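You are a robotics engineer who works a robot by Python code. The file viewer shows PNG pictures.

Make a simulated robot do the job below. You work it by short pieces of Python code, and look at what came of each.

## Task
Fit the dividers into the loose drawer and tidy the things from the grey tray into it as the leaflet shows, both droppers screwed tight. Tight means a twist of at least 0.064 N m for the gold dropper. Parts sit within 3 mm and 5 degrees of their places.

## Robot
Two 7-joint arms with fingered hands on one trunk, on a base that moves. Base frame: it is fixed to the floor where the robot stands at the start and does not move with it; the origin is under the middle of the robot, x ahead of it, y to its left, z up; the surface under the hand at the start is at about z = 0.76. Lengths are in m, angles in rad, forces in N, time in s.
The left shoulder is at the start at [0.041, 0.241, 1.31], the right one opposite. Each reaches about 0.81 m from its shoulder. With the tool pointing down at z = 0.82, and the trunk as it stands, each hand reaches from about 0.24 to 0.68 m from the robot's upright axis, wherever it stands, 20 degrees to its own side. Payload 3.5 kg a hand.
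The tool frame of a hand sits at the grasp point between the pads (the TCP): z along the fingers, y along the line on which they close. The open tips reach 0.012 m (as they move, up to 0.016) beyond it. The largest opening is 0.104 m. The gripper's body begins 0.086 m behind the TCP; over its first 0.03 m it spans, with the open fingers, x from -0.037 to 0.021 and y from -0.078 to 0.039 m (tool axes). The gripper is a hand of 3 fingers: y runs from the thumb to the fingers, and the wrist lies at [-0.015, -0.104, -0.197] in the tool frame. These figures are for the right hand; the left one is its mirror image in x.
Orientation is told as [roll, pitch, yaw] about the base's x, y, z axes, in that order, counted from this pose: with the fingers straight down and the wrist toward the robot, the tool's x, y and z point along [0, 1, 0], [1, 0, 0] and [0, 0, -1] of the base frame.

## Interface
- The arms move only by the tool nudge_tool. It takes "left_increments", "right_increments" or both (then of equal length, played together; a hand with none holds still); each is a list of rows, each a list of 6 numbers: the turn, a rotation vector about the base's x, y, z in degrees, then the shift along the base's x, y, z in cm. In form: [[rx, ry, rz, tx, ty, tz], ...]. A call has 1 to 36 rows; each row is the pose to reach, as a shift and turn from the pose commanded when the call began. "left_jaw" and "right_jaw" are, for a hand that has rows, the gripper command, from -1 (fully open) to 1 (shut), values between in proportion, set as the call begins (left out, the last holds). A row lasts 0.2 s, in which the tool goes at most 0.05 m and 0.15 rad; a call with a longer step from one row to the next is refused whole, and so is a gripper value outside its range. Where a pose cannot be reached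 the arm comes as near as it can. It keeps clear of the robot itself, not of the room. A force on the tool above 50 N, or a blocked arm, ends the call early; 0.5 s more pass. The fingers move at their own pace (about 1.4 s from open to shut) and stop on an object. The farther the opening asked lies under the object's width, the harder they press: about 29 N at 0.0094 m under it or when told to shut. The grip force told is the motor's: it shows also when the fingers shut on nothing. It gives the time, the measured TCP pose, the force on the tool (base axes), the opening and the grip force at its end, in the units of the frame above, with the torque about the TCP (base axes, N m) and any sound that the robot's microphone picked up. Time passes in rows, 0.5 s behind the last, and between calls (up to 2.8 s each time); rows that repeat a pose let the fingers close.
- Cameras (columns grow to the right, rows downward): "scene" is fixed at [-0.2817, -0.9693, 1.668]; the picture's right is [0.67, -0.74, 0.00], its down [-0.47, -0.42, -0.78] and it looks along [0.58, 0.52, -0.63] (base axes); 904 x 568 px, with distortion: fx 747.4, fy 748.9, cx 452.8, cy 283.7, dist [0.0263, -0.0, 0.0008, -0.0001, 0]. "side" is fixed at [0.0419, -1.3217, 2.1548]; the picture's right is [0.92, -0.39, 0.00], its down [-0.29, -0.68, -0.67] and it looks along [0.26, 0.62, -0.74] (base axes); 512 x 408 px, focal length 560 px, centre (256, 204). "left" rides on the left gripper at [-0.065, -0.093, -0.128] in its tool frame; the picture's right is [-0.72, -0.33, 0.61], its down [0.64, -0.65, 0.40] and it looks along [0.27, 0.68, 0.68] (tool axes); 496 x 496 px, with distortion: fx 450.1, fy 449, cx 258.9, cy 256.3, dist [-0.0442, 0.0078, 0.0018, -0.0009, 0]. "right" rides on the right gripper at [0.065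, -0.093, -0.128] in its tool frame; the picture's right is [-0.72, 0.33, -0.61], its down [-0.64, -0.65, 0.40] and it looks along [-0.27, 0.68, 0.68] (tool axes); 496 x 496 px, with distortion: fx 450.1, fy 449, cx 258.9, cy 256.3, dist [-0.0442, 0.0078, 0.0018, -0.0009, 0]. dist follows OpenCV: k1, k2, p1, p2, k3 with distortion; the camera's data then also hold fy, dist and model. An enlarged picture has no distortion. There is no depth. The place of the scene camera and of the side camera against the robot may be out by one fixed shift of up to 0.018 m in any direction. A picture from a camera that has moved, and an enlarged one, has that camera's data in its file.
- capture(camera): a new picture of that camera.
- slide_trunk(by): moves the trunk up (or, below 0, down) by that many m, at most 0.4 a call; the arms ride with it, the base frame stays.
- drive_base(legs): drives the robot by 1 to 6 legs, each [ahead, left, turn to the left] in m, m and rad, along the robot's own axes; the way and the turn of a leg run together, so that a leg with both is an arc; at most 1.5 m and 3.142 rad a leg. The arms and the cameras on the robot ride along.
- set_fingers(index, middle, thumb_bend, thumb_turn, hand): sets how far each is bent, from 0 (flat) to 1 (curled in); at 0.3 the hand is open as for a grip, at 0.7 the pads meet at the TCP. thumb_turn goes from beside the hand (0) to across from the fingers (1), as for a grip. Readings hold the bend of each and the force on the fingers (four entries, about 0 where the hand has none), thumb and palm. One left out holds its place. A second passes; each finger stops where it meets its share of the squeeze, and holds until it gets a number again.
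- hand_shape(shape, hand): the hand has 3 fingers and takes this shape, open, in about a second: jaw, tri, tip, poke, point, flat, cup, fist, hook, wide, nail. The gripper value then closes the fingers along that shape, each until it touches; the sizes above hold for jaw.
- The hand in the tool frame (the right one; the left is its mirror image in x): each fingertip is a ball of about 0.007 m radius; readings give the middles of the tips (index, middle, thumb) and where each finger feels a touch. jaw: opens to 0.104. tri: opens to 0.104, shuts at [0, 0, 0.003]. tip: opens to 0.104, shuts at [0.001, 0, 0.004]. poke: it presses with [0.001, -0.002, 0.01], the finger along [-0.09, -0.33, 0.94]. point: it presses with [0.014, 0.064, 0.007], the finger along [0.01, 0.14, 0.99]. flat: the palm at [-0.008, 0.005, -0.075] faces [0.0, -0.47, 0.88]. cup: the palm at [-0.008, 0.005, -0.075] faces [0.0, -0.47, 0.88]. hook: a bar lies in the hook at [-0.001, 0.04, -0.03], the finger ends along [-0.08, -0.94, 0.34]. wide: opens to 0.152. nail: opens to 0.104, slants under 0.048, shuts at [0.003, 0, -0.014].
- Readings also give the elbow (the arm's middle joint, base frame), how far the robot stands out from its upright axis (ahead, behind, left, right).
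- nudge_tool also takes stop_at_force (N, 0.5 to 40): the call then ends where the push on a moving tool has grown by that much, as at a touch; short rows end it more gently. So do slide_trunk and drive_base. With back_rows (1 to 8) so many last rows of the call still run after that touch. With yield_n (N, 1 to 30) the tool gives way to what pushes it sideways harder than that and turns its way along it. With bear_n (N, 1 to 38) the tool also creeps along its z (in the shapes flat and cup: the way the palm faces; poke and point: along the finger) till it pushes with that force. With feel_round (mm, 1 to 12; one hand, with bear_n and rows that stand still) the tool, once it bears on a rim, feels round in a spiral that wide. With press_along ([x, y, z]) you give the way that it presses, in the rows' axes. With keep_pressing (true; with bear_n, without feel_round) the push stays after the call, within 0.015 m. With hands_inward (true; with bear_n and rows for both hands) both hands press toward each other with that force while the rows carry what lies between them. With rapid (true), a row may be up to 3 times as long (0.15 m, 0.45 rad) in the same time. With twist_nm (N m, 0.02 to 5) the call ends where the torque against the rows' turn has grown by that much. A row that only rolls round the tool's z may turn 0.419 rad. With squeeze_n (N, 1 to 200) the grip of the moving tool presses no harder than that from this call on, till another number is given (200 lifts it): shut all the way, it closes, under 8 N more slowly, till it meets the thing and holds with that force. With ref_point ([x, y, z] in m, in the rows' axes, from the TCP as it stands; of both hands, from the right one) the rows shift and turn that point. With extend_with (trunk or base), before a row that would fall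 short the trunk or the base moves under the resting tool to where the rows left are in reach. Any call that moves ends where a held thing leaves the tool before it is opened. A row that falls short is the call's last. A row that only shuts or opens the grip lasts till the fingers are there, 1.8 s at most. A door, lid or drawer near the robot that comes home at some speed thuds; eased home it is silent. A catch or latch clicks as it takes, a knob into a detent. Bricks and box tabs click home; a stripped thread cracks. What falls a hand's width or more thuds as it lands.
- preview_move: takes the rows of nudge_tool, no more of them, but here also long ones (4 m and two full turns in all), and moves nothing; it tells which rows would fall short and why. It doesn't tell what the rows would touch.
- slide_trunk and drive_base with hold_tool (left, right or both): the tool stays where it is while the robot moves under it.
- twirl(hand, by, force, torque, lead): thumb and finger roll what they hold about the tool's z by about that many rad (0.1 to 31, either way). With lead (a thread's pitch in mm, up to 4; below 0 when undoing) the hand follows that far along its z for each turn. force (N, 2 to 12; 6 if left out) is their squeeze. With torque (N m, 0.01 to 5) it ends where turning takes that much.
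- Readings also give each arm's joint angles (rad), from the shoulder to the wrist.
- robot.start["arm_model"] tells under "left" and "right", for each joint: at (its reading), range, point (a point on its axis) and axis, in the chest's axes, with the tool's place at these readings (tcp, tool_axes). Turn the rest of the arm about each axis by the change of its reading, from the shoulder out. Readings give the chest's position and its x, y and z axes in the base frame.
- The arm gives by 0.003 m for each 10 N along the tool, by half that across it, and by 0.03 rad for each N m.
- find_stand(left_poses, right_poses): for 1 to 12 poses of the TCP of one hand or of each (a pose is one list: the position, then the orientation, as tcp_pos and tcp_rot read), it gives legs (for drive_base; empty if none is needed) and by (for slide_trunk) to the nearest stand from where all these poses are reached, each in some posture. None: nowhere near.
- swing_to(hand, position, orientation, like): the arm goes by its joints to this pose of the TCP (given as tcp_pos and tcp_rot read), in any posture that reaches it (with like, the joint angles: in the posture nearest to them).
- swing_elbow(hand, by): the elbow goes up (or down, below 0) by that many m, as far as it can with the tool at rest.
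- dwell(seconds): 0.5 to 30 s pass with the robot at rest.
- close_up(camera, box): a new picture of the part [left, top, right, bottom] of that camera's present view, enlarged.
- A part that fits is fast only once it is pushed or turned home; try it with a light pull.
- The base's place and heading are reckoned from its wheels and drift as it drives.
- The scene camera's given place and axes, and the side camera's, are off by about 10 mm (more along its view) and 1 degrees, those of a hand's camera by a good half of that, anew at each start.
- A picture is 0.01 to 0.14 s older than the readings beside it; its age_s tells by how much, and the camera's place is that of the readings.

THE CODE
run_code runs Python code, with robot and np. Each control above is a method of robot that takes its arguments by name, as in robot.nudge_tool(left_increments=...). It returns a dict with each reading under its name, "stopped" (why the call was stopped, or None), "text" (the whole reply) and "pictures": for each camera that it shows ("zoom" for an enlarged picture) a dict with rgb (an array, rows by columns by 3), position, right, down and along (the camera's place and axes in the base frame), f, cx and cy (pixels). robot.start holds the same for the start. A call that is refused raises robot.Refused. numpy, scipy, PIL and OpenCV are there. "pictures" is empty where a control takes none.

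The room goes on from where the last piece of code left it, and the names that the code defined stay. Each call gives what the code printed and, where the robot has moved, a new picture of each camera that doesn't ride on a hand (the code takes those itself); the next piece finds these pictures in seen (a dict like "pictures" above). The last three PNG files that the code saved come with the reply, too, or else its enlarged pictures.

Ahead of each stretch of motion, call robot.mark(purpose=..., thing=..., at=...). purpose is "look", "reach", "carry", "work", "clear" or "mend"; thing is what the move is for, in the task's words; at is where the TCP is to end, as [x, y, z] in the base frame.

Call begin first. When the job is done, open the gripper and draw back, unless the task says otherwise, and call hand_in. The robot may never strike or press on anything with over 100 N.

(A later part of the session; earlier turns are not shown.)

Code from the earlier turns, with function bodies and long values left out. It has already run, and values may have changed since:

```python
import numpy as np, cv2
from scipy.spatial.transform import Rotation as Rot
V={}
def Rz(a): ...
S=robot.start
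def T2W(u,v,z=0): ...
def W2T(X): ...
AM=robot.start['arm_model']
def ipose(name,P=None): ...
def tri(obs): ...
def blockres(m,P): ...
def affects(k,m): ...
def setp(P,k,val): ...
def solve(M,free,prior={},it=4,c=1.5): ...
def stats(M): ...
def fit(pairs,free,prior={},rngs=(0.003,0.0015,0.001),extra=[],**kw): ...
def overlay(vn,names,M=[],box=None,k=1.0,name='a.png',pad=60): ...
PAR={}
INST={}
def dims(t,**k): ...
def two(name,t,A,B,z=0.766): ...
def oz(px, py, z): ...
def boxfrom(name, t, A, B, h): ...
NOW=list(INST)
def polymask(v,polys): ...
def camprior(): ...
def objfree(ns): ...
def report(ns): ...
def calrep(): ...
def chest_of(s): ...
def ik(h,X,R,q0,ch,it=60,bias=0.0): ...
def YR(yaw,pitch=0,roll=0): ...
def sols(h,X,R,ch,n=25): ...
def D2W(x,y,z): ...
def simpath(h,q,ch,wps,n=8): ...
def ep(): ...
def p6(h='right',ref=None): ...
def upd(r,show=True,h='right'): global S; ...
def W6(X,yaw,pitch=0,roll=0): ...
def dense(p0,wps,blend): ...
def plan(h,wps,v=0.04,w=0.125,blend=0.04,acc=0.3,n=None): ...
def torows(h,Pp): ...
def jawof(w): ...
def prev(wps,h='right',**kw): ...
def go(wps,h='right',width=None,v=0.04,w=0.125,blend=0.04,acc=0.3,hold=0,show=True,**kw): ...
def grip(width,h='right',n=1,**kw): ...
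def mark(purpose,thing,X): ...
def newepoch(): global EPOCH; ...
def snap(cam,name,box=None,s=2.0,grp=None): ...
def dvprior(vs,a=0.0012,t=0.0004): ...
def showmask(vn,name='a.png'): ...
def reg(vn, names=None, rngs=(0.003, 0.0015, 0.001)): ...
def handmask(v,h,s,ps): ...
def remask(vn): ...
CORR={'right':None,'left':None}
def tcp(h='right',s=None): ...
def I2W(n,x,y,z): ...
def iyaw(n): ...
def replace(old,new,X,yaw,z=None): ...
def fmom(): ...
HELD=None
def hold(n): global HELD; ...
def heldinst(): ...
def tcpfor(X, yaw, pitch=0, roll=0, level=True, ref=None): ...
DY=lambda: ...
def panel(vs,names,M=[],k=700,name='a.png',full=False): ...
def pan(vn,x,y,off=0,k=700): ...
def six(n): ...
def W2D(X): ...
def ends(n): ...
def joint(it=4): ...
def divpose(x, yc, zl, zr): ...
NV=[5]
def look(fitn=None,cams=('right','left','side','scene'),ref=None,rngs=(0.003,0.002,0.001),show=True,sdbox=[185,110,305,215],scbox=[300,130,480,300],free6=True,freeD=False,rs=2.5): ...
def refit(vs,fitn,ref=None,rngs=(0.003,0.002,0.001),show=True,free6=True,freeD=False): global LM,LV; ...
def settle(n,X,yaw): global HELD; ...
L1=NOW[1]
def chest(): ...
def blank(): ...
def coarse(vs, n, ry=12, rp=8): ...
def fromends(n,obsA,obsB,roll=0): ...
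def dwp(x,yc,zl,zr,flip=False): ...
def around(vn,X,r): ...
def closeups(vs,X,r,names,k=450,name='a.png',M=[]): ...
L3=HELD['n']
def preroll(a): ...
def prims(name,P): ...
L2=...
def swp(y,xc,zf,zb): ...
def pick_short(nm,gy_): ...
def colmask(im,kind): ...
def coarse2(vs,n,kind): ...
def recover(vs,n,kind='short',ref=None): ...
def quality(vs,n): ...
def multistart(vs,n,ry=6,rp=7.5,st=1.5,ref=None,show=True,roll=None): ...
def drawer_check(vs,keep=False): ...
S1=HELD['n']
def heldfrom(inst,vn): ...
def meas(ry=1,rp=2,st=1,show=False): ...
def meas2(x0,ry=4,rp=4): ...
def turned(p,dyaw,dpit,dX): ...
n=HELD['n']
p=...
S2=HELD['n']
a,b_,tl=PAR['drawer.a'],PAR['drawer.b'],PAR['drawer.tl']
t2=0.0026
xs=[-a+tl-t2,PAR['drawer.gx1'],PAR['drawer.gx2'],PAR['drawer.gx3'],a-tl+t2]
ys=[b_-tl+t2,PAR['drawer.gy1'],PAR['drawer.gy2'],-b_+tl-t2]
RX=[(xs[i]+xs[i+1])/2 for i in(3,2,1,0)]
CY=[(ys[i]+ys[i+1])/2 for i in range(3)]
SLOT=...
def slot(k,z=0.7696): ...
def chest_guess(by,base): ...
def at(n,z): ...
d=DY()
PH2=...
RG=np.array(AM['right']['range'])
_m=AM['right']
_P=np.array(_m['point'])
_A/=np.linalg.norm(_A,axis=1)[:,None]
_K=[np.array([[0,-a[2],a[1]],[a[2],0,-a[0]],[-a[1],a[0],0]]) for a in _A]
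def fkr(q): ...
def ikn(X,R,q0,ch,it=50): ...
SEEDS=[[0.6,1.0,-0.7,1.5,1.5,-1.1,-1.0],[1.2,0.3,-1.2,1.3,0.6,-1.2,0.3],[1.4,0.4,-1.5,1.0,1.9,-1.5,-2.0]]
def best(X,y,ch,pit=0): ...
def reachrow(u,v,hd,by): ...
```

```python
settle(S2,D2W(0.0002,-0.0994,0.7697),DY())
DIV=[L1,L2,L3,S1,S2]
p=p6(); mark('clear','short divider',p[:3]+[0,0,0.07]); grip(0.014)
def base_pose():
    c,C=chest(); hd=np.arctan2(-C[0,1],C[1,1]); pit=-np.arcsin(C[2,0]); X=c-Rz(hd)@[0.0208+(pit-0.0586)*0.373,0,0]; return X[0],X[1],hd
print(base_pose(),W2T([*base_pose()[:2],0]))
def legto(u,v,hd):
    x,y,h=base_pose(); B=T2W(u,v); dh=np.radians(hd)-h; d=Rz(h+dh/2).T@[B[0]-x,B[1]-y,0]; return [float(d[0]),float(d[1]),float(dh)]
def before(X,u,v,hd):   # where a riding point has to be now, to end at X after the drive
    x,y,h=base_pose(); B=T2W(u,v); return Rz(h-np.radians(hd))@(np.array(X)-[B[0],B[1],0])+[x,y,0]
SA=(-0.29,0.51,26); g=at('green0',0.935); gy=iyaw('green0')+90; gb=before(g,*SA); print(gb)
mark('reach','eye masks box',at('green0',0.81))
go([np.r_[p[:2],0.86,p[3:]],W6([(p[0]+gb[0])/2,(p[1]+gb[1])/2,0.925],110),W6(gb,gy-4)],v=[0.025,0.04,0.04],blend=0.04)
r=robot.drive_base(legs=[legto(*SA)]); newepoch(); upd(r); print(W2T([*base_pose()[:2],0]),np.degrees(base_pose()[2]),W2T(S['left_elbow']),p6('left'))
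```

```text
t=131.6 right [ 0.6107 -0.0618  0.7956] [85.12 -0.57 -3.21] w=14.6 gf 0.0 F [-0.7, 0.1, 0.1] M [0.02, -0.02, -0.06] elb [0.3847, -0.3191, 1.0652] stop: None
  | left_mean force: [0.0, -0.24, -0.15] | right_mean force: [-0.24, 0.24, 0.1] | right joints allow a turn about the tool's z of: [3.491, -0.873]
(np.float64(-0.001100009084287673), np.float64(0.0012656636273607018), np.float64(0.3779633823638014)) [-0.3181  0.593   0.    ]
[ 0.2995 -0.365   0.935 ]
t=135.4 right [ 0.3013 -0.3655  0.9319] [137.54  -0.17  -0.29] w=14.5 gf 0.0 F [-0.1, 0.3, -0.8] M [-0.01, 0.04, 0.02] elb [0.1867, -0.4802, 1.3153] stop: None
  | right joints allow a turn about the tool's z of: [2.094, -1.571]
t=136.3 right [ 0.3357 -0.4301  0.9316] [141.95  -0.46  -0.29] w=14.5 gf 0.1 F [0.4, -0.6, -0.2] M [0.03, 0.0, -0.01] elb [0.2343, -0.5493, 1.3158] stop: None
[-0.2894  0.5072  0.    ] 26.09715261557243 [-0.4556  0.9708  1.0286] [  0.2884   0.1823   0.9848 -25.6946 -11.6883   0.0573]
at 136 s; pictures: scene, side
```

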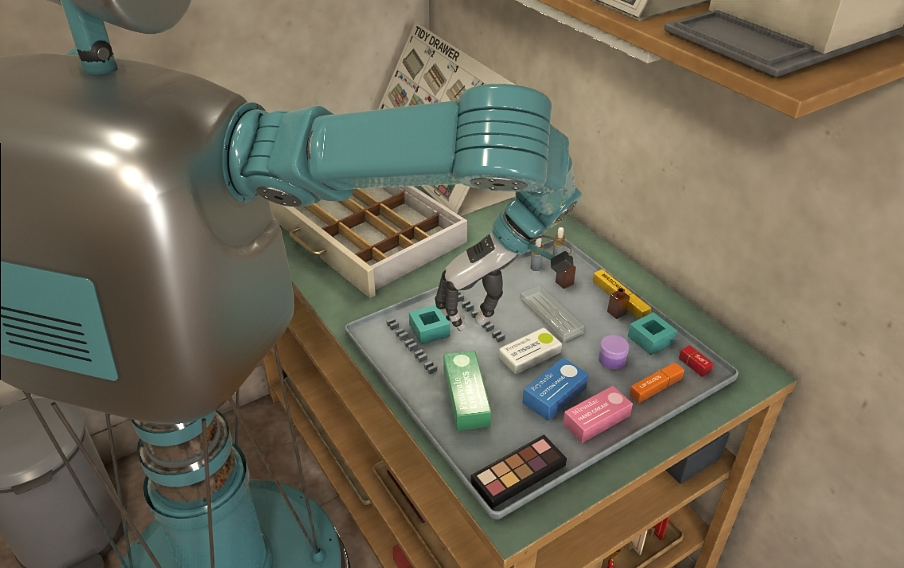

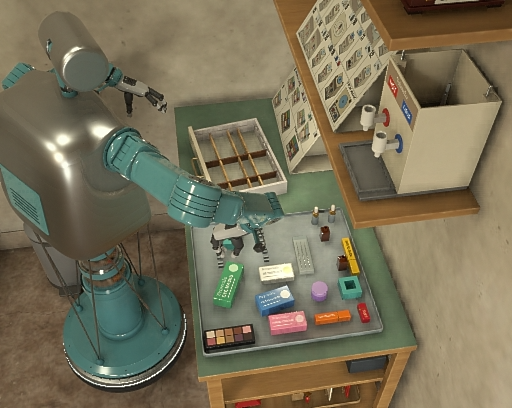

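```python
wl=[W6([0.25,0.30,1.06],-33,-12)]; wr=[W6(at('green0',0.93),gy)]; n_=max(len(plan('left',wl)),4)
upd(robot.nudge_tool(right_increments=torows('right',plan('right',wr,n=n_)),left_increments=torows('left',plan('left',wl,n=n_)),right_jaw=jawof(0.066)))
print(W2T(S['left_elbow']),p6('left'))
upd(robot.slide_trunk(by=-0.09)); print(W2T(S['left_elbow']),p6('left'),S['chest position'],S['chest axes'],S['right_fingertips'],S['right_joint angles'])
NV[0]+=1; vn='r%d'%NV[0]; snap('right',vn,s=2.5); remask(vn)
def regbase(vn,names):
    e=V[vn]['epoch']; pr=dvprior([vn],0.0012,0.0005); fr=['ep%d.%d'%(e,i) for i in range(3)]
    M,sd=fit([(vn,q) for q in names],fr+list(pr),pr,rngs=(0.005,0.003,0.0015,0.001)); print('ep',ep()*1000,'dv',np.round([PAR[k]*1000 for k in pr],2),stats(M)); CORR['right']=vn; return M
M=regbase(vn,['green0','tealA1','D']); overlay(vn,['green0','tealA1','D'],M,box=[0,0,1300,1300],k=700,name='a.png')
```

```text
t=138.1 right [ 0.3337 -0.4255  0.9307] [141.44   0.4   -0.17] w=64.8 gf 0.1 F [-1.4, -0.3, -1.1] M [-0.02, 0.03, -0.01] elb [0.2343, -0.5507, 1.3161] stop: None
  | left joints allow a turn about the tool's z of: [3.142, -0.524] | right joints allow a turn about the tool's z of: [1.92, -1.571]
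[-0.5412  0.9861  1.1302] [  0.2508   0.3008   1.0603 -32.742  -12.204   -0.2865]
t=139.7 right [ 0.3327 -0.4257  0.8404] [141.38   0.17   0.29] w=65.1 gf 0.1 F [-0.2, 0.2, 0.0] M [-0.01, 0.01, 0.0] elb [0.2298, -0.5416, 1.2294] stop: None
[-0.5406  0.9905  1.0302] [  0.2488   0.3026   0.972  -33.2003 -12.1467  -0.3438] [0.074, -0.0539, 1.122] [[0.8772, 0.4345, -0.2042], [-0.4438, 0.8961, 0.0001], [0.1831, 0.0905, 0.9789]] [[0.0062, 0.0398, 0.0037], [-0.0109, 0.0401, 0.0033], [-0.0001, -0.0413, 0.0036]] [0.937, 2.168, -1.466, 2.162, 2.246, -1.206, -2.354]
ep [-0.9835 -1.2311 -2.73  ] dv [-1.03  0.55  0.   -0.    0.   -0.51] r56/green0:52,0.06 r56/tealA1:4,0.11
at 140 s; pictures: scene, side, a.png
```

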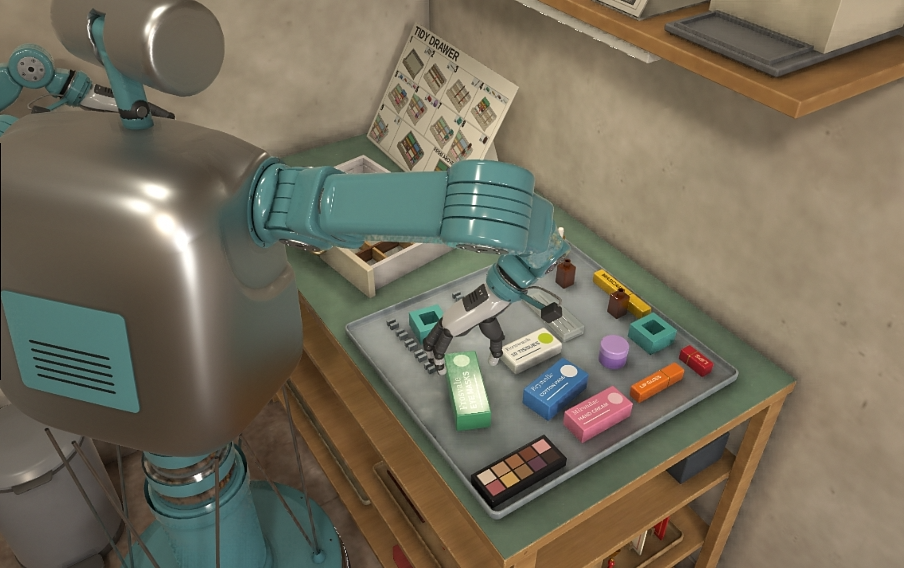

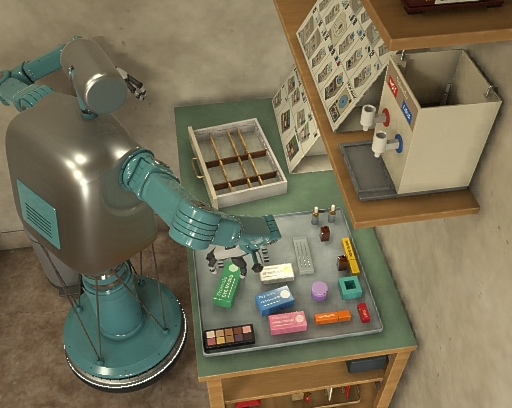

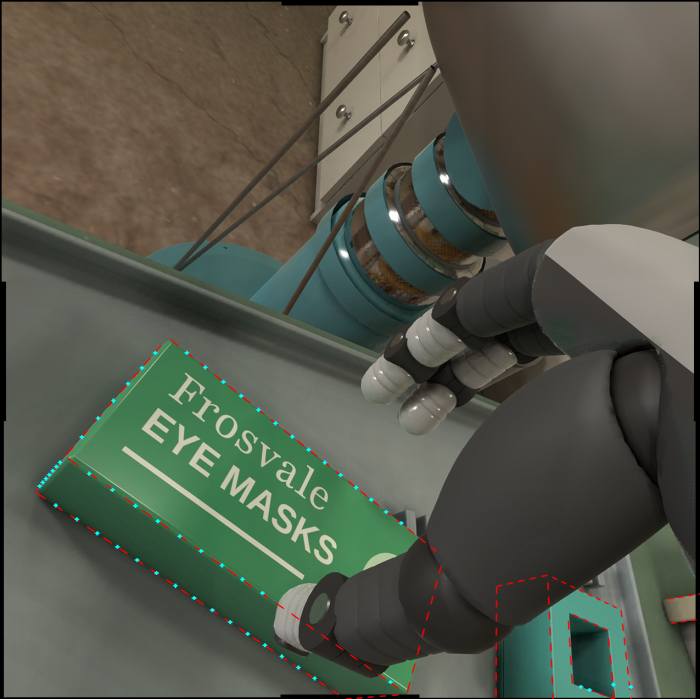

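```python
def Hh(n): return PAR[INST[n]+'.H']
def grasp(n,thing,yaw,depth=0.005,squeeze=12,dx=0,dy=0,tz=0.0036,ref=None,pitch=0):
    g=I2W(n,dx,dy,Hh(n)-depth+tz); ft=np.array(S['right_fingertips']); mid=((ft[0,1]+ft[1,1])/2+ft[2,1])/2; g=g-YR(yaw)@[0,mid*0.5,0]
    mark('reach',thing,g); go([W6(g+[0,0,0.017],yaw,pitch),W6(g,yaw,pitch)],v=[0.012,0.006],blend=0.004,stop_at_force=3); print('goal',g)
    if S['stopped']: return False
    grip(0.0,squeeze_n=squeeze); fmom(); hold(n); return True
def inhand(ref=(),show=False,cams=('right',),**kw):
    look(cams=cams,ref=list(ref) or ['D'],show=show,**kw); n=HELD['n']; t=-HELD['R'].T@HELD['t']
    print(n,'TCP in part',np.round(t*1000,1),'rel yaw %.1f pitch %.1f roll %.1f'%((p6()[3]-iyaw(n)+180)%360-180,np.degrees(PAR[n+':pitch']),np.degrees(PAR[n+':roll'])))
    if not show: blank()
def placepose(key,ztcp,yaw=None,ref=None,off=(0,0),level=True):
    y=DY()-90 if yaw is None else yaw; X=slot(key)+Rz(np.radians(DY()))@[off[0],off[1],0]; t=tcpfor(X,y,ref=ref,level=level); t[2]=ztcp; return t
if grasp('green0','eye masks box',gy):
    inhand(['tealA1']); p=p6(); tg=placepose('green',0.846,ref=0); print(tg)
    wps=[np.r_[p[:2],0.875,p[3:]],np.r_[tg[:2],0.885,tg[3:]],tg]; prev(wps,v=[0.025,0.04,0.015],blend=0.03)
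```

```text
t=141.7 right [ 0.3327 -0.4296  0.8013] [141.42   0.23  -0.11] w=65.1 gf 0.0 F [-0.4, 0.2, 0.3] M [-0.01, -0.02, 0.04] elb [0.2508, -0.5472, 1.2116] stop: None
  | right joints allow a turn about the tool's z of: [1.92, -1.571]
goal [ 0.3325 -0.4284  0.801 ]
t=143.2 right [ 0.3328 -0.4294  0.8013] [141.54   0.23  -0.17] w=48.1 gf 11.6 F [0.8, -0.1, -0.1] M [-0.01, -0.01, 0.0] elb [0.2508, -0.5472, 1.2116] stop: None
  | left_mean force: [-0.09, 0.18, 0.09] | right_mean force: [-0.05, 0.02, -0.07] | right_touch: [[0.0057, 0.0257, 0.0039], [-0.0107, 0.0252, 0.0034], [-0.0009, -0.0271, 0.0025]] | right joints allow a turn about the tool's z of: [1.92, -1.571]
fingers [7.8, 4.4, 0.1, 0.0, 11.9, 0.1] touch [[0.0057, 0.0257, 0.0039], [-0.0107, 0.0252, 0.0034], [-0.0009, -0.0271, 0.0025]] tips [[0.0061, 0.0311, 0.0045], [-0.0105, 0.0315, 0.0043], [-0.0002, -0.0321, 0.0036]] moment -0.008089999999999996
r57/tealA1:3,0.01 r57/green0_1:43,0.12
r57 dv [-0.22  0.22  0.17 -0.5  -0.16 -0.47]
green0_1 TCP in part [-0.7  0.1 34.2] rel yaw 90.9 pitch -0.8 roll -2.1
[ 0.6398  0.1267  0.846  -5.1995 -1.8549  0.6472]
28 rows: every row is in reach | right fingertips at the last pose, as now bent (base frame): [[0.672, 0.134, 0.844], [0.67, 0.117, 0.844], [0.608, 0.133, 0.843]]
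at 143 s; pictures: scene, side, a.png
```

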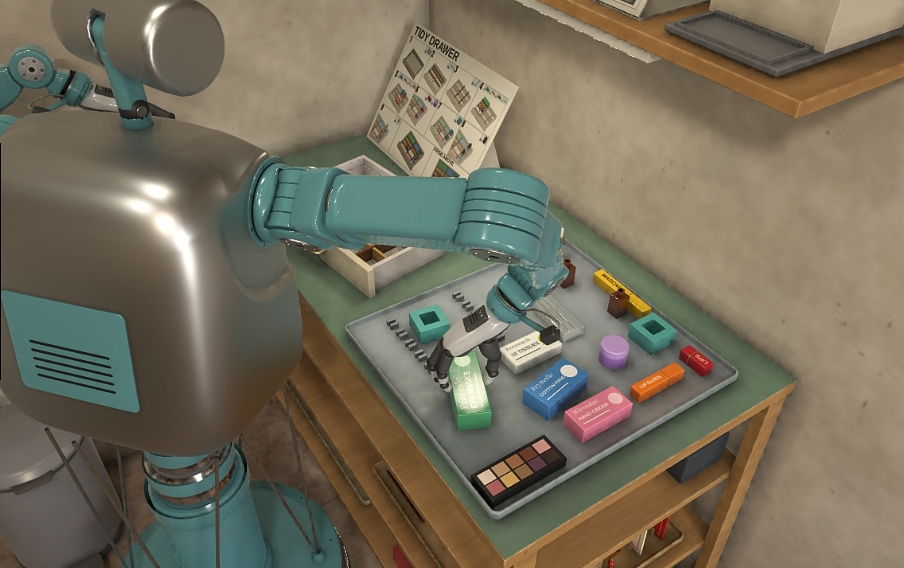

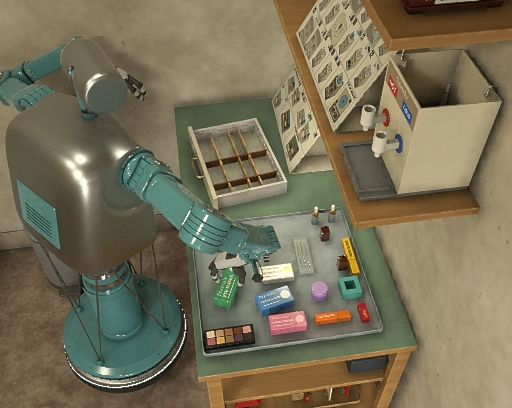

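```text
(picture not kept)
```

```python
def carry(key,thing,zh,ref=0,yaw=None,zt=0.885,level=False,via=[]):
    p=p6(); tg=placepose(key,zh,yaw=yaw,ref=ref,level=level); mark('carry',thing,tg)
    go([np.r_[p[:2],zt-0.01,p[3:]]]+via+[np.r_[tg[:2],zt,tg[3:]],tg],v=[0.025]+[0.04]*(len(via)+1)+[0.015],blend=0.03)
def where(n,key):
    d=(W2D(ipose(n)[1])-W2D(slot(key)))*1000; print(n,'off slot mm',np.round(d,1),'yaw %.1f pitch %.1f roll %.1f'%((iyaw(n)-DY()+90+180)%360-180,np.degrees(PAR[n+':pitch']),np.degrees(PAR[n+':roll']))); return d
X,R=tcp(); Ro,to=ipose('green0'); HELD['R']=R.T@Ro; HELD['t']=R.T@(to-X)
carry('green','eye masks box',0.853)
NV[0]+=1; vn='l%d'%NV[0]; snap('left',vn,box=[200,0,496,400],s=3); remask(vn); M=regbase(vn,['D']); CORR['right']=None
look(ref=['D']+DIV,show=2,scbox=[330,120,480,230]); where(HELD['n'],'green')
```

```text
t=149.3 right [0.6392 0.1286 0.854 ] [-6.17 -0.23 -0.11] w=47.5 gf 11.6 F [-0.5, 0.0, -0.5] M [0.01, 0.03, 0.01] elb [0.4418, -0.1289, 0.9935] stop: None
  | right_touch: [[0.006, 0.0261, 0.0038], [-0.0106, 0.025, 0.0047], [-0.0002, -0.0269, 0.003]] | right joints allow a turn about the tool's z of: [0.698, -1.92]
ep [ 0.8313 -0.0214 -4.7874] dv [-0.36 -0.01  0.   -0.   -0.   -0.73] l58/D:335,0.19
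r59/D:34,0.11 r59/L1_3:42,0.13 r59/L2_4:2,0.21 r59/S1_11:1,0.15 r59/green0_2:54,0.28 l59/D:333,0.24 l59/L1_3:79,0.23 l59/L2_4:113,0.14 l59/L3b_5:89,0.16 l59/S1_11:49,0.13 l59/S2_19:58,0.07 l59/green0_2:36,0.38 sd59/D:171,0.17 sd59/L1_3:29,0.39 sd59/L2_4:13,0.18 sd59/L3b_5:7,0.07 sd59/S1_11:17,0.05 sd59/S2_19:47,0.12 sd59/green0_2:53,0.29 sc59/D:45,0.12 sc59/L1_3:6,0.44 sc59/L2_4:2,0.24 sc59/S2_19:13,0.11
r59 dv [ 0.52 -1.73 -0.61 -0.8   0.18 -1.04]
green0_2 off slot mm [-0.1  3.  48.7] yaw -0.8 pitch 1.0 roll 0.6
at 149 s; pictures: scene, side, a.png, b.png
```

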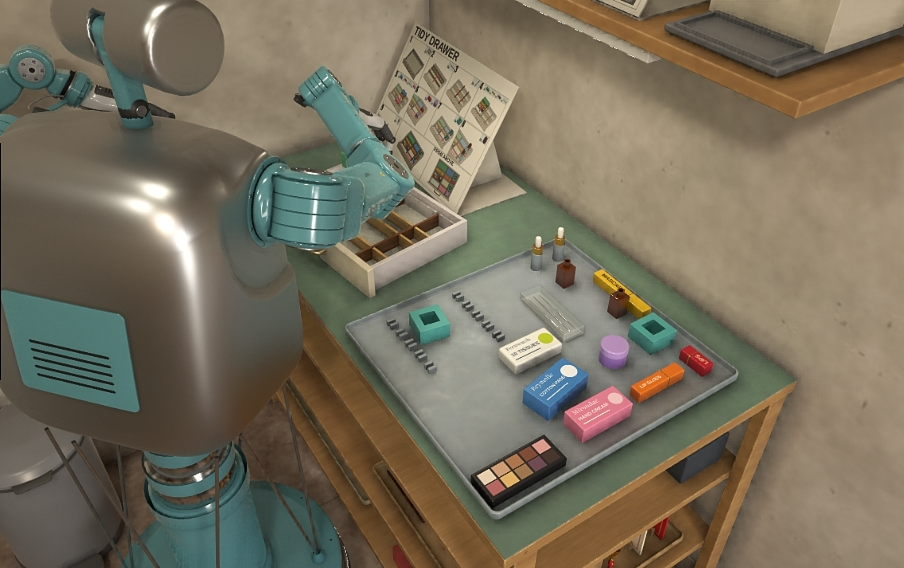

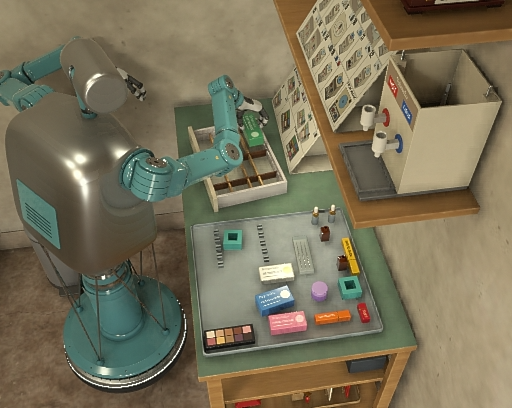

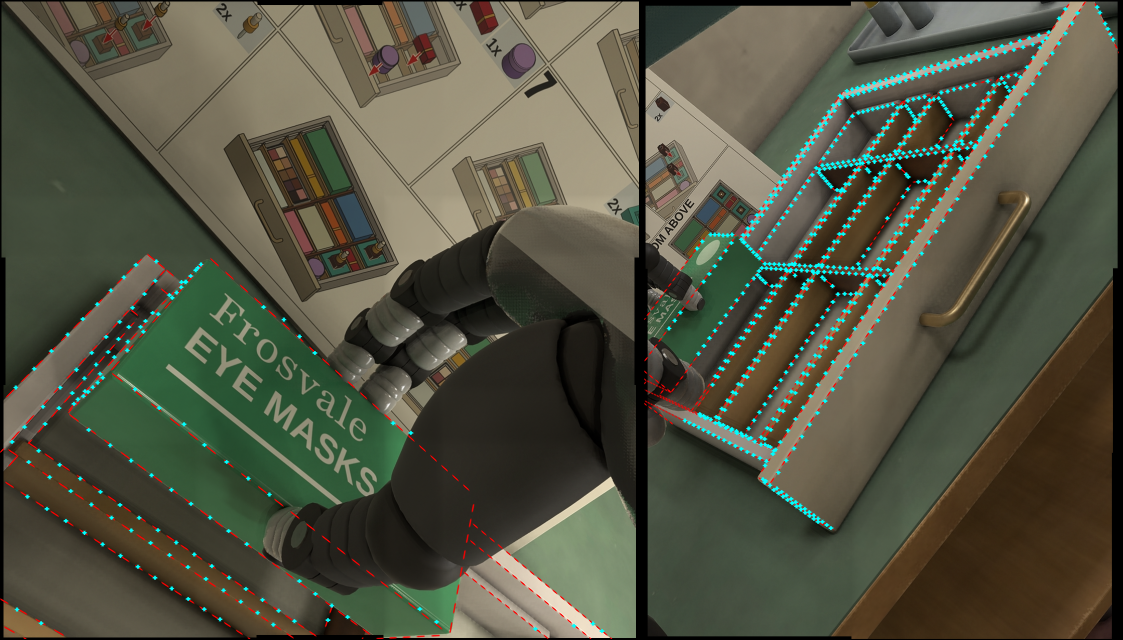

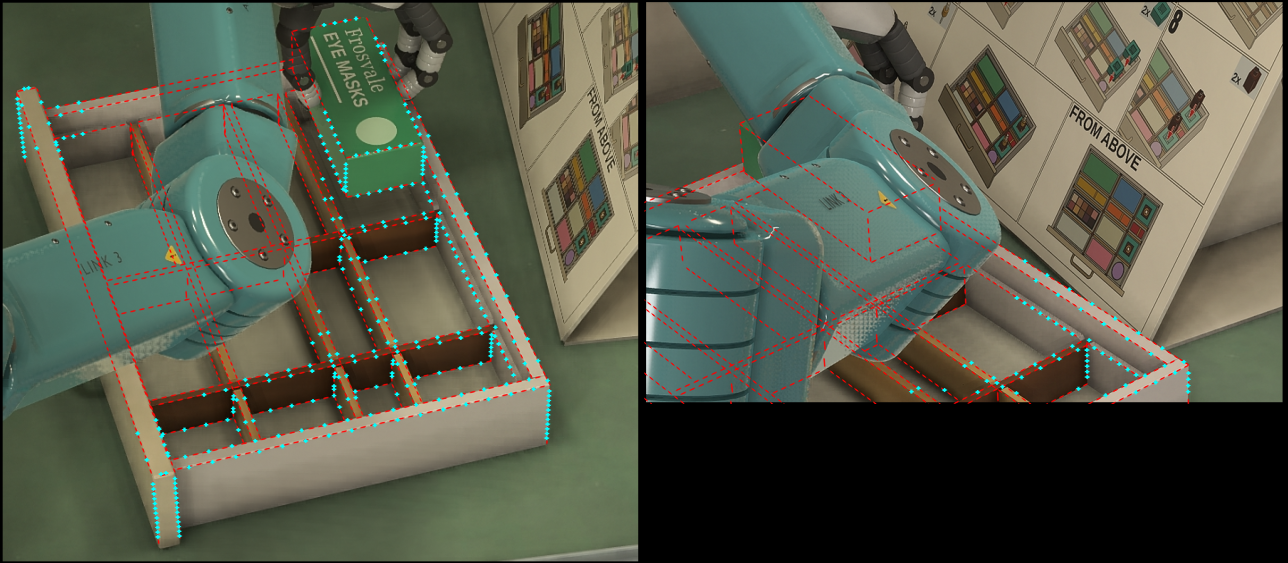

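```python
def lower(key,thing,z,yaw=None,squeeze=4,off=(0,0),level=True,cams=('right','left','side'),**kw):
    tg=placepose(key,z,yaw=yaw,off=off,level=level); p=p6(); mark('carry',thing,tg); mid=tg.copy(); mid[2]=z+0.6*(p[2]-z)
    go([mid,tg],v=0.006,w=0.02,blend=0.003,stop_at_force=3,squeeze_n=squeeze); fmom()
    look(ref=['D']+DIV,cams=cams,show=False,**kw); blank(); return where(HELD['n'],key)
d=lower('green','eye masks box',0.8312); print(p6())
```

```text
t=150.7 right [0.6405 0.1239 0.8324] [-5.32  0.57 -0.97] w=48.5 gf 4.4 F [-0.5, 0.4, -0.8] M [0.0, 0.01, -0.01] elb [0.4356, -0.1333, 0.9849] stop: None
  | right_touch: [[0.0048, 0.0262, 0.004], [-0.0116, 0.0255, 0.004], [-0.0005, -0.0284, 0.0035]] | right joints allow a turn about the tool's z of: [0.524, -1.92]
fingers [2.5, 2.1, 0.0, 0.0, 4.3, 0.0] touch [[0.0048, 0.0262, 0.004], [-0.0116, 0.0255, 0.004], [-0.0005, -0.0284, 0.0035]] tips [[0.0058, 0.0312, 0.0036], [-0.011, 0.0312, 0.0043], [-0.0002, -0.032, 0.0027]] moment 0.01021
r60/D:39,0.09 r60/L1_3:45,0.11 r60/L2_4:4,0.19 r60/green0_3:41,0.14 l60/D:329,0.25 l60/L1_3:78,0.26 l60/L2_4:116,0.15 l60/L3b_5:89,0.16 l60/S1_11:43,0.11 l60/S2_19:58,0.07 l60/green0_3:41,0.35 sd60/D:175,0.17 sd60/L1_3:29,0.35 sd60/L2_4:13,0.18 sd60/L3b_5:6,0.07 sd60/S1_11:19,0.07 sd60/S2_19:42,0.12 sd60/green0_3:54,0.28
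r60 dv [ 1.13 -0.31  0.09 -1.09  0.34 -1.17]
green0_3 off slot mm [-0.2 -2.1 25.9] yaw 0.4 pitch -2.6 roll -0.0
[ 0.6394  0.1243  0.8312 -5.3106  0.5614 -0.9081]
at 151 s; pictures: scene, side, a.png
```

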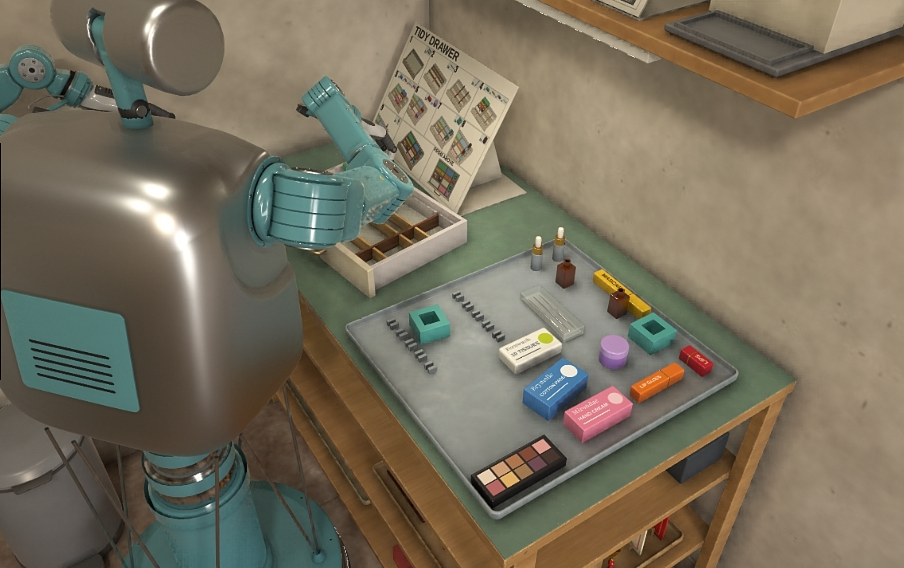

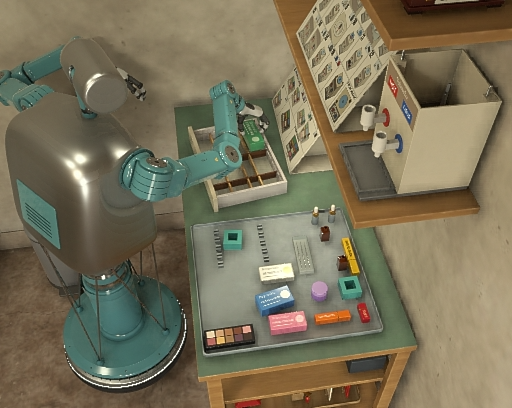

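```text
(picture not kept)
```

```python
import inspect
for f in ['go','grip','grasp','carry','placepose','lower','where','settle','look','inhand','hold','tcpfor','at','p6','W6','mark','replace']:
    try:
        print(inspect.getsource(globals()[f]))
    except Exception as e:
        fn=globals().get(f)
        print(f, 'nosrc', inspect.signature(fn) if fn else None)
print(p6('right'), HELD)
```

```text
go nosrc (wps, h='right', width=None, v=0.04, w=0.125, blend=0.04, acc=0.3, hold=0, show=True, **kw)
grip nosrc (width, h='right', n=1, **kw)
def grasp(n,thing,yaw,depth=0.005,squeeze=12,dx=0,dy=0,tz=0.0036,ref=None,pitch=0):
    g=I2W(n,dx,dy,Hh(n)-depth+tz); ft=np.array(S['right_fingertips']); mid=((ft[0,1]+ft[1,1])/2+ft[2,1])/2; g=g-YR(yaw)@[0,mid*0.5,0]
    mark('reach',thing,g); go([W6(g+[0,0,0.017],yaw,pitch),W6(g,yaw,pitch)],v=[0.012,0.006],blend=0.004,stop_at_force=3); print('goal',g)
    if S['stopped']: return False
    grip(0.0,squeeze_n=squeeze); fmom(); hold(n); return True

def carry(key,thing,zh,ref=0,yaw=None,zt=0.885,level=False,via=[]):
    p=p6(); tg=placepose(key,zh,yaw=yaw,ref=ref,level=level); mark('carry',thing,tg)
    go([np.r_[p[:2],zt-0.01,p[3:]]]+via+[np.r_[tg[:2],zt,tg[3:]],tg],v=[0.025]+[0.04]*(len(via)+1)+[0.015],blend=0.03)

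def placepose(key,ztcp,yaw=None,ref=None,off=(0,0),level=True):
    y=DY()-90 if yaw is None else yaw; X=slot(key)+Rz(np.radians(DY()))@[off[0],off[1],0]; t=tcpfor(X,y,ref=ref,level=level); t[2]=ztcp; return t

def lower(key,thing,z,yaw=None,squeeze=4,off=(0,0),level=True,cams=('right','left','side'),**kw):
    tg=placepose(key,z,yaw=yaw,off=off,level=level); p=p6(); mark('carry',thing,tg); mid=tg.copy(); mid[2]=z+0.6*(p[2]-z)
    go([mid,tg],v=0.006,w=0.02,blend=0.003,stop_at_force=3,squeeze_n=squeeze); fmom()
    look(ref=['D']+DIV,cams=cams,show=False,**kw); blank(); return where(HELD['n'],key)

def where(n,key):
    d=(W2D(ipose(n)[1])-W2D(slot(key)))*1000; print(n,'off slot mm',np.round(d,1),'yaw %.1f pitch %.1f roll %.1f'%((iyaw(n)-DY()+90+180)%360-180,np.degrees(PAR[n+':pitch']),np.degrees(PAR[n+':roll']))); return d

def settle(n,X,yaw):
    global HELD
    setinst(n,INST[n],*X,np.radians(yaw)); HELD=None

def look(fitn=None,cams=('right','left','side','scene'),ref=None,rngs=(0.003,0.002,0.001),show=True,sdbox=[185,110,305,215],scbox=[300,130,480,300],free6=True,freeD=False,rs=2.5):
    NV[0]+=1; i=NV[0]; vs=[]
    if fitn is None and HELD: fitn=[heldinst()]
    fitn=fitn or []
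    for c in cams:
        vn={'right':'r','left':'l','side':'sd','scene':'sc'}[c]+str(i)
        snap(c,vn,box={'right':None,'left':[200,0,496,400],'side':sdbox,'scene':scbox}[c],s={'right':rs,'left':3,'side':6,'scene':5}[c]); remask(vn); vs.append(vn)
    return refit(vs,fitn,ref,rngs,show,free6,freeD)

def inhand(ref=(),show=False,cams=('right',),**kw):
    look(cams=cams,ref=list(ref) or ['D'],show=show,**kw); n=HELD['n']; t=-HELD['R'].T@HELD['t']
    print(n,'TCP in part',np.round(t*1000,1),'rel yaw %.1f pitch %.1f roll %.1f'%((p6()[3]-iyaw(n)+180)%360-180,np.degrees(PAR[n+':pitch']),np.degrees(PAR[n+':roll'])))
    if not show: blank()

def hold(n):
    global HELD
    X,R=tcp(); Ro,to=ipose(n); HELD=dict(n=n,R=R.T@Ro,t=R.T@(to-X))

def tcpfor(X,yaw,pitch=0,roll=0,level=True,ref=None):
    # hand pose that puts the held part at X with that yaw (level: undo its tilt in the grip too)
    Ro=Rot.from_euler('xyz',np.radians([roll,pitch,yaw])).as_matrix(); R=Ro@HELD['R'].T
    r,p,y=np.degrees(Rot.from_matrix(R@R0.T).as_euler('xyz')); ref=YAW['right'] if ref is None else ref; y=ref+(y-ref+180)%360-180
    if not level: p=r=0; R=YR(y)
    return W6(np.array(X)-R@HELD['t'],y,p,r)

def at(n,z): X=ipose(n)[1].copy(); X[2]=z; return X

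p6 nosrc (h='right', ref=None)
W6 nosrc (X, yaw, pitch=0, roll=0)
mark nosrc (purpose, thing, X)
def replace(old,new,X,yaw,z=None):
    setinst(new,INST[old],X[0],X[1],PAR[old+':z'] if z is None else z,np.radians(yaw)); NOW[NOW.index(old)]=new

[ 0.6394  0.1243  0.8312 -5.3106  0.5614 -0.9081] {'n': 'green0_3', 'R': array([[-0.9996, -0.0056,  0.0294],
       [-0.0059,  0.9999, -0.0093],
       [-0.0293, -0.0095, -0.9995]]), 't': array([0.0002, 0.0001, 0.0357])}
at 151 s; pictures: none, as the robot has not moved
```

```python
look(ref=['D']+DIV,cams=('right','left','side','scene'),show=True); where(HELD['n'],'green'); print(S['right_opening'] if 'right_opening' in S else [k for k in S])
print(Hh('green0_3'))
```

```text
r61/D:39,0.09 r61/L1_3:45,0.12 r61/L2_4:4,0.19 r61/green0_4:41,0.11 l61/D:329,0.25 l61/L1_3:78,0.26 l61/L2_4:113,0.14 l61/L3b_5:89,0.16 l61/S1_11:44,0.12 l61/S2_19:58,0.07 l61/green0_4:39,0.33 sd61/D:175,0.18 sd61/L1_3:30,0.37 sd61/L2_4:13,0.18 sd61/L3b_5:6,0.06 sd61/S1_11:19,0.07 sd61/S2_19:42,0.12 sd61/green0_4:54,0.29 sc61/D:111,0.15 sc61/L1_3:10,0.62 sc61/L2_4:10,0.32 sc61/L3b_5:9,0.12 sc61/S2_19:45,0.07
r61 dv [ 0.98 -0.39  0.03 -1.09  0.35 -1.17]
green0_4 off slot mm [-0.2 -2.2 25.9] yaw 0.4 pitch -2.7 roll 0.1
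['stopped', 'text', 't', 'left_tcp_pos', 'left_tcp_rot', 'left_wrist_force', 'left_moment', 'left_grip_width', 'left_grasp_force', 'left_shape', 'left_bend', 'left_finger forces', 'left_fingertips', 'left_joint angles', 'left_elbow', 'right_tcp_pos', 'right_tcp_rot', 'right_wrist_force', 'right_moment', 'right_grip_width', 'right_grasp_force', 'right_shape', 'right_bend', 'right_finger forces', 'right_fingertips', 'right_touch', 'right_joint angles', 'right_elbow', "right joints allow a turn about the tool's z of", 'trunk travel left (down, up)', 'robot x, y, heading', 'stands out', 'chest position', 'chest axes', 'pictures']
0.03547725618376213
at 151 s; pictures: a.png
```

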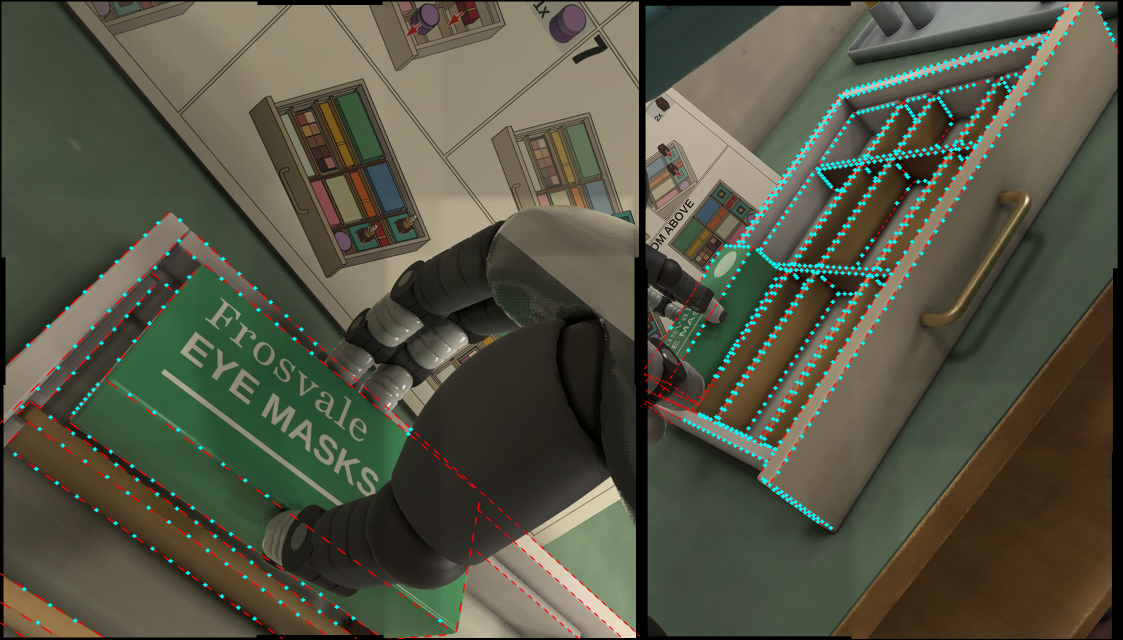

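```python
print(S['right_grip_width'])
tg=placepose('green',0.8308,level=True); print(tg,p6())
tg[4]=np.clip(tg[4],-3,3); tg[5]=np.clip(tg[5],-4,4)
mark('carry','green box',tg)
go([tg],v=0.003,w=0.02,stop_at_force=3); fmom()
look(ref=['D']+DIV,cams=('right','left','side'),show=False); blank(); where(HELD['n'],'green')
```

```text
0.0485
[ 0.6398  0.1248  0.8308 -5.7195  0.6694  1.7439] [ 0.6394  0.1243  0.8312 -5.3138  0.5557 -0.9158]
t=151.7 right [0.6414 0.1261 0.8324] [-5.43  0.46  1.43] w=48.4 gf 4.2 F [-0.5, 0.2, -0.9] M [-0.02, 0.0, 0.01] elb [0.4411, -0.141, 0.9807] stop: None
  | right_touch: [[0.0058, 0.0263, 0.0043], [-0.0112, 0.0268, 0.0042], [0.0004, -0.0269, 0.0034]] | right joints allow a turn about the tool's z of: [0.698, -1.92]
fingers [2.4, 1.9, 0.1, 0.1, 4.4, 0.0] touch [[0.0058, 0.0263, 0.0043], [-0.0112, 0.0268, 0.0042], [0.0004, -0.0269, 0.0034]] tips [[0.0058, 0.0322, 0.0041], [-0.011, 0.0312, 0.0043], [-0.0002, -0.032, 0.0027]] moment 0.009120000000000003
r62/D:48,0.13 r62/L1_3:45,0.12 r62/L2_4:4,0.19 r62/green0_5:45,0.15 l62/D:331,0.24 l62/L1_3:79,0.34 l62/L2_4:109,0.15 l62/L3b_5:87,0.17 l62/S1_11:44,0.11 l62/S2_19:57,0.07 l62/green0_5:40,0.34 sd62/D:175,0.18 sd62/L1_3:27,0.38 sd62/L2_4:9,0.18 sd62/L3b_5:3,0.07 sd62/S1_11:17,0.10 sd62/S2_19:38,0.11 sd62/green0_5:53,0.29
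r62 dv [ 0.97 -1.57 -0.21 -0.13 -0.44 -0.7 ]
green0_5 off slot mm [-0.1  0.5 25.3] yaw 0.2 pitch 0.4 roll -0.5
at 152 s; pictures: scene, side, a.png
```

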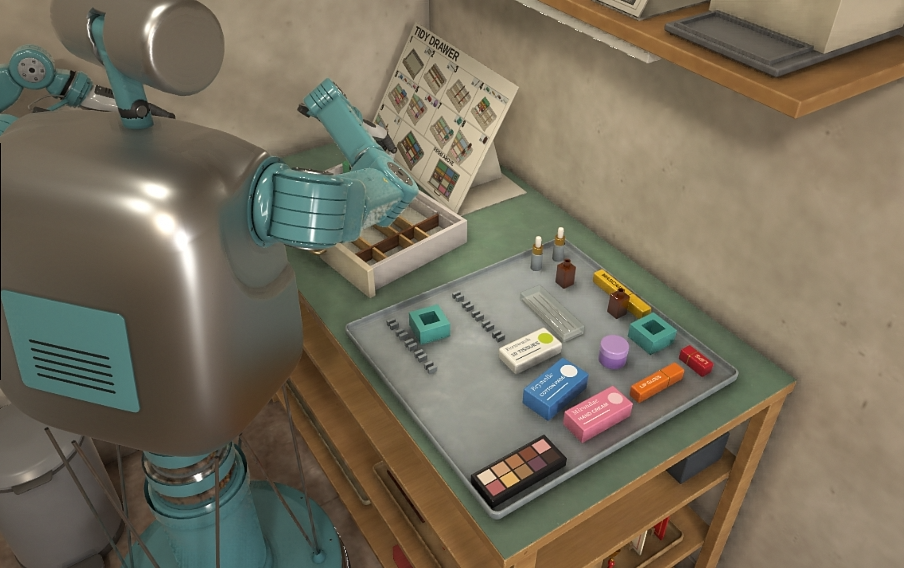

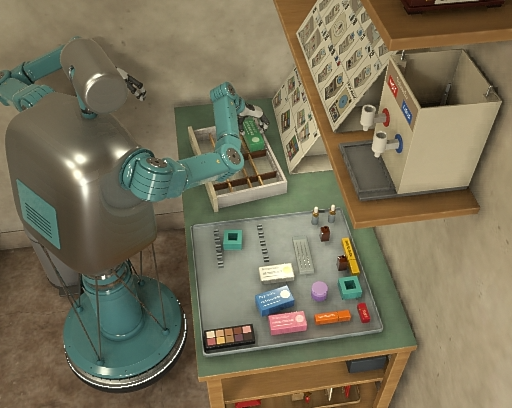

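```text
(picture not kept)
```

```python
def release(key,thing,width,cams=('right','left','side'),show=True,yaw=None,**kw):
    n=HELD['n']; mark('clear',thing,p6()[:3]); grip(width); fmom()
    X=ipose(n)[1].copy(); X[2]=0.7696; yw=iyaw(n); settle(n,X,yw)
    for k in ('pitch','roll'): PAR[n+':'+k]=0.0
    look([n],ref=['D']+DIV,cams=cams,show=show,free6=False,rngs=(0.004,0.002,0.001),**kw)
    if not show: blank()
    where(n,key); return n
n=release('green','green box',0.058)
```

```text
t=152.7 right [0.6425 0.125  0.8321] [-5.43  0.46  1.43] w=58.4 gf 0.1 F [1.1, 0.6, -0.6] M [0.04, 0.01, -0.03] elb [0.4411, -0.141, 0.9807] stop: None
  | left_mean force: [-0.06, -0.14, -0.21] | right_mean force: [0.06, -0.2, -0.76] | right joints allow a turn about the tool's z of: [0.698, -1.92]
fingers [0.0, 0.0, 0.0, 0.0, 0.0, 0.1] touch None tips [[0.0064, 0.0361, 0.0038], [-0.0107, 0.0361, 0.0042], [-0.0002, -0.0373, 0.0028]] moment None
r63/D:67,0.18 r63/L1_3:43,0.12 r63/L2_4:3,0.12 r63/S1_11:1,0.18 r63/green0_5:36,0.14 l63/D:349,0.26 l63/L1_3:80,0.21 l63/L2_4:114,0.16 l63/L3b_5:88,0.16 l63/S1_11:54,0.15 l63/S2_19:59,0.07 l63/green0_5:28,0.71 sd63/D:194,0.19 sd63/L1_3:27,0.38 sd63/L2_4:9,0.18 sd63/L3b_5:3,0.08 sd63/S1_11:17,0.10 sd63/S2_19:39,0.11 sd63/green0_5:38,0.40
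r63 dv [-0.06 -0.3   0.17 -0.47 -0.16 -0.11]
green0_5 off slot mm [1.5 0.  0. ] yaw 0.8 pitch 0.0 roll 0.0
at 153 s; pictures: scene, side, a.png
```

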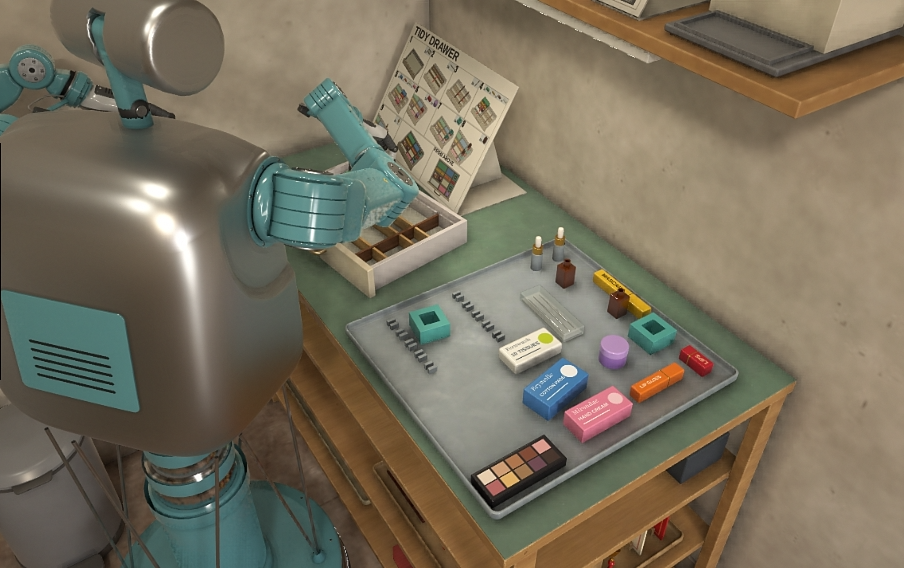

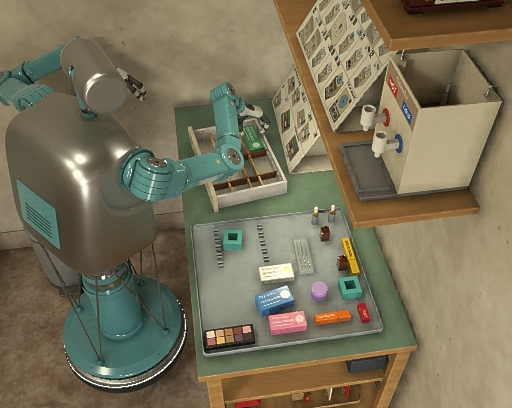

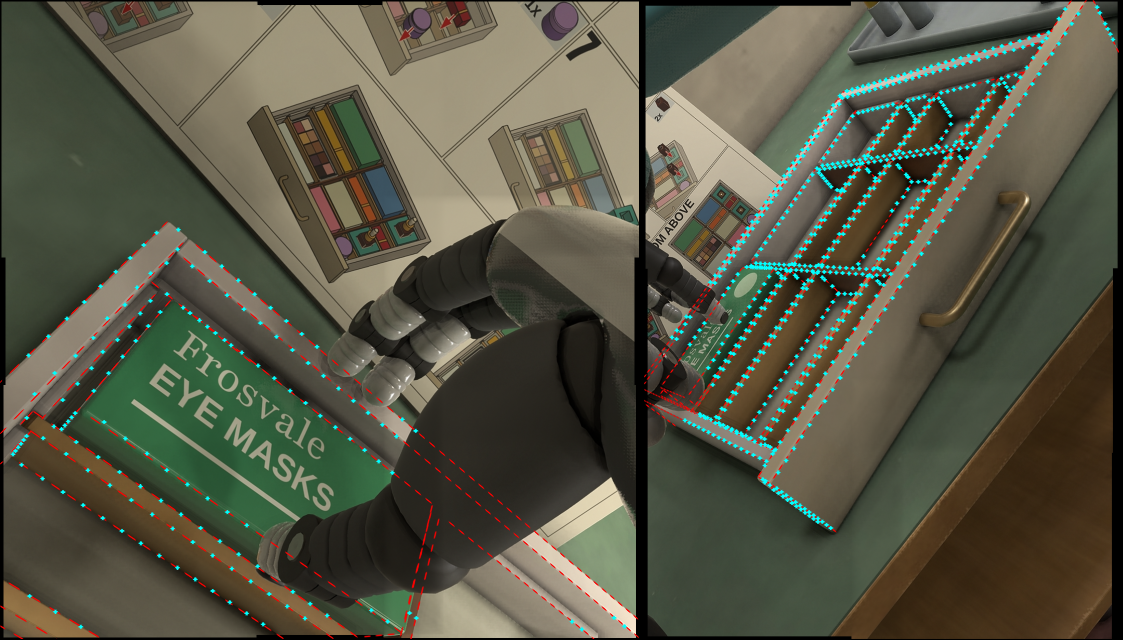

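```python
print(NOW)
names=['mascara0','botB0','botA0','tealB0','clear0','palette0']
old={k:(ipose(k)[1].copy(),iyaw(k)) for k in names}
look(names,ref=['T'] if 'T' in INST else ['D'],cams=('side','scene'),free6=False,sdbox=[185,195,395,365],scbox=[440,200,760,530],show=True)
for k in names: print(k,np.round((ipose(k)[1]-old[k][0])*1000,1),round(iyaw(k)-old[k][1],1),W2T(ipose(k)[1]))
```

```text
['D', 'L1_3', 'L2_4', 'L3b_5', 'S1_11', 'S2_19', 'green0_5', 'blue0', 'pink0', 'tissue0', 'palette0', 'clear0', 'mascara0', 'gloss0', 'lips0', 'tealA1', 'tealB0', 'jar0', 'botA0', 'botB0', 'stA', 'dropA0', 'stB', 'dropB0']
sd64/D:28,0.37 sd64/mascara0:56,0.24 sd64/botB0:57,0.38 sd64/botA0:56,0.19 sd64/tealB0:76,0.10 sd64/clear0:72,0.40 sd64/palette0:66,0.21 sc64/D:31,0.13 sc64/mascara0:52,0.07 sc64/botB0:57,0.23 sc64/botA0:60,0.21 sc64/tealB0:76,0.14 sc64/clear0:72,0.17 sc64/palette0:68,0.14
mascara0 [0. 0. 0.] -0.0 [0.491  0.3077 0.7669]
botB0 [-0.1  0.   0. ] 0.7 [0.4578 0.2807 0.7669]
botA0 [-0.1 -0.   0. ] -0.2 [0.432  0.3986 0.7669]
tealB0 [-0. -0.  0.] 0.1 [0.4578 0.1956 0.7669]
clear0 [-0.2 -0.3  0. ] -0.0 [0.3504 0.3385 0.7669]
palette0 [ 0.1 -0.   0. ] -0.0 [0.0943 0.0949 0.7669]
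at 153 s; pictures: a.png
```

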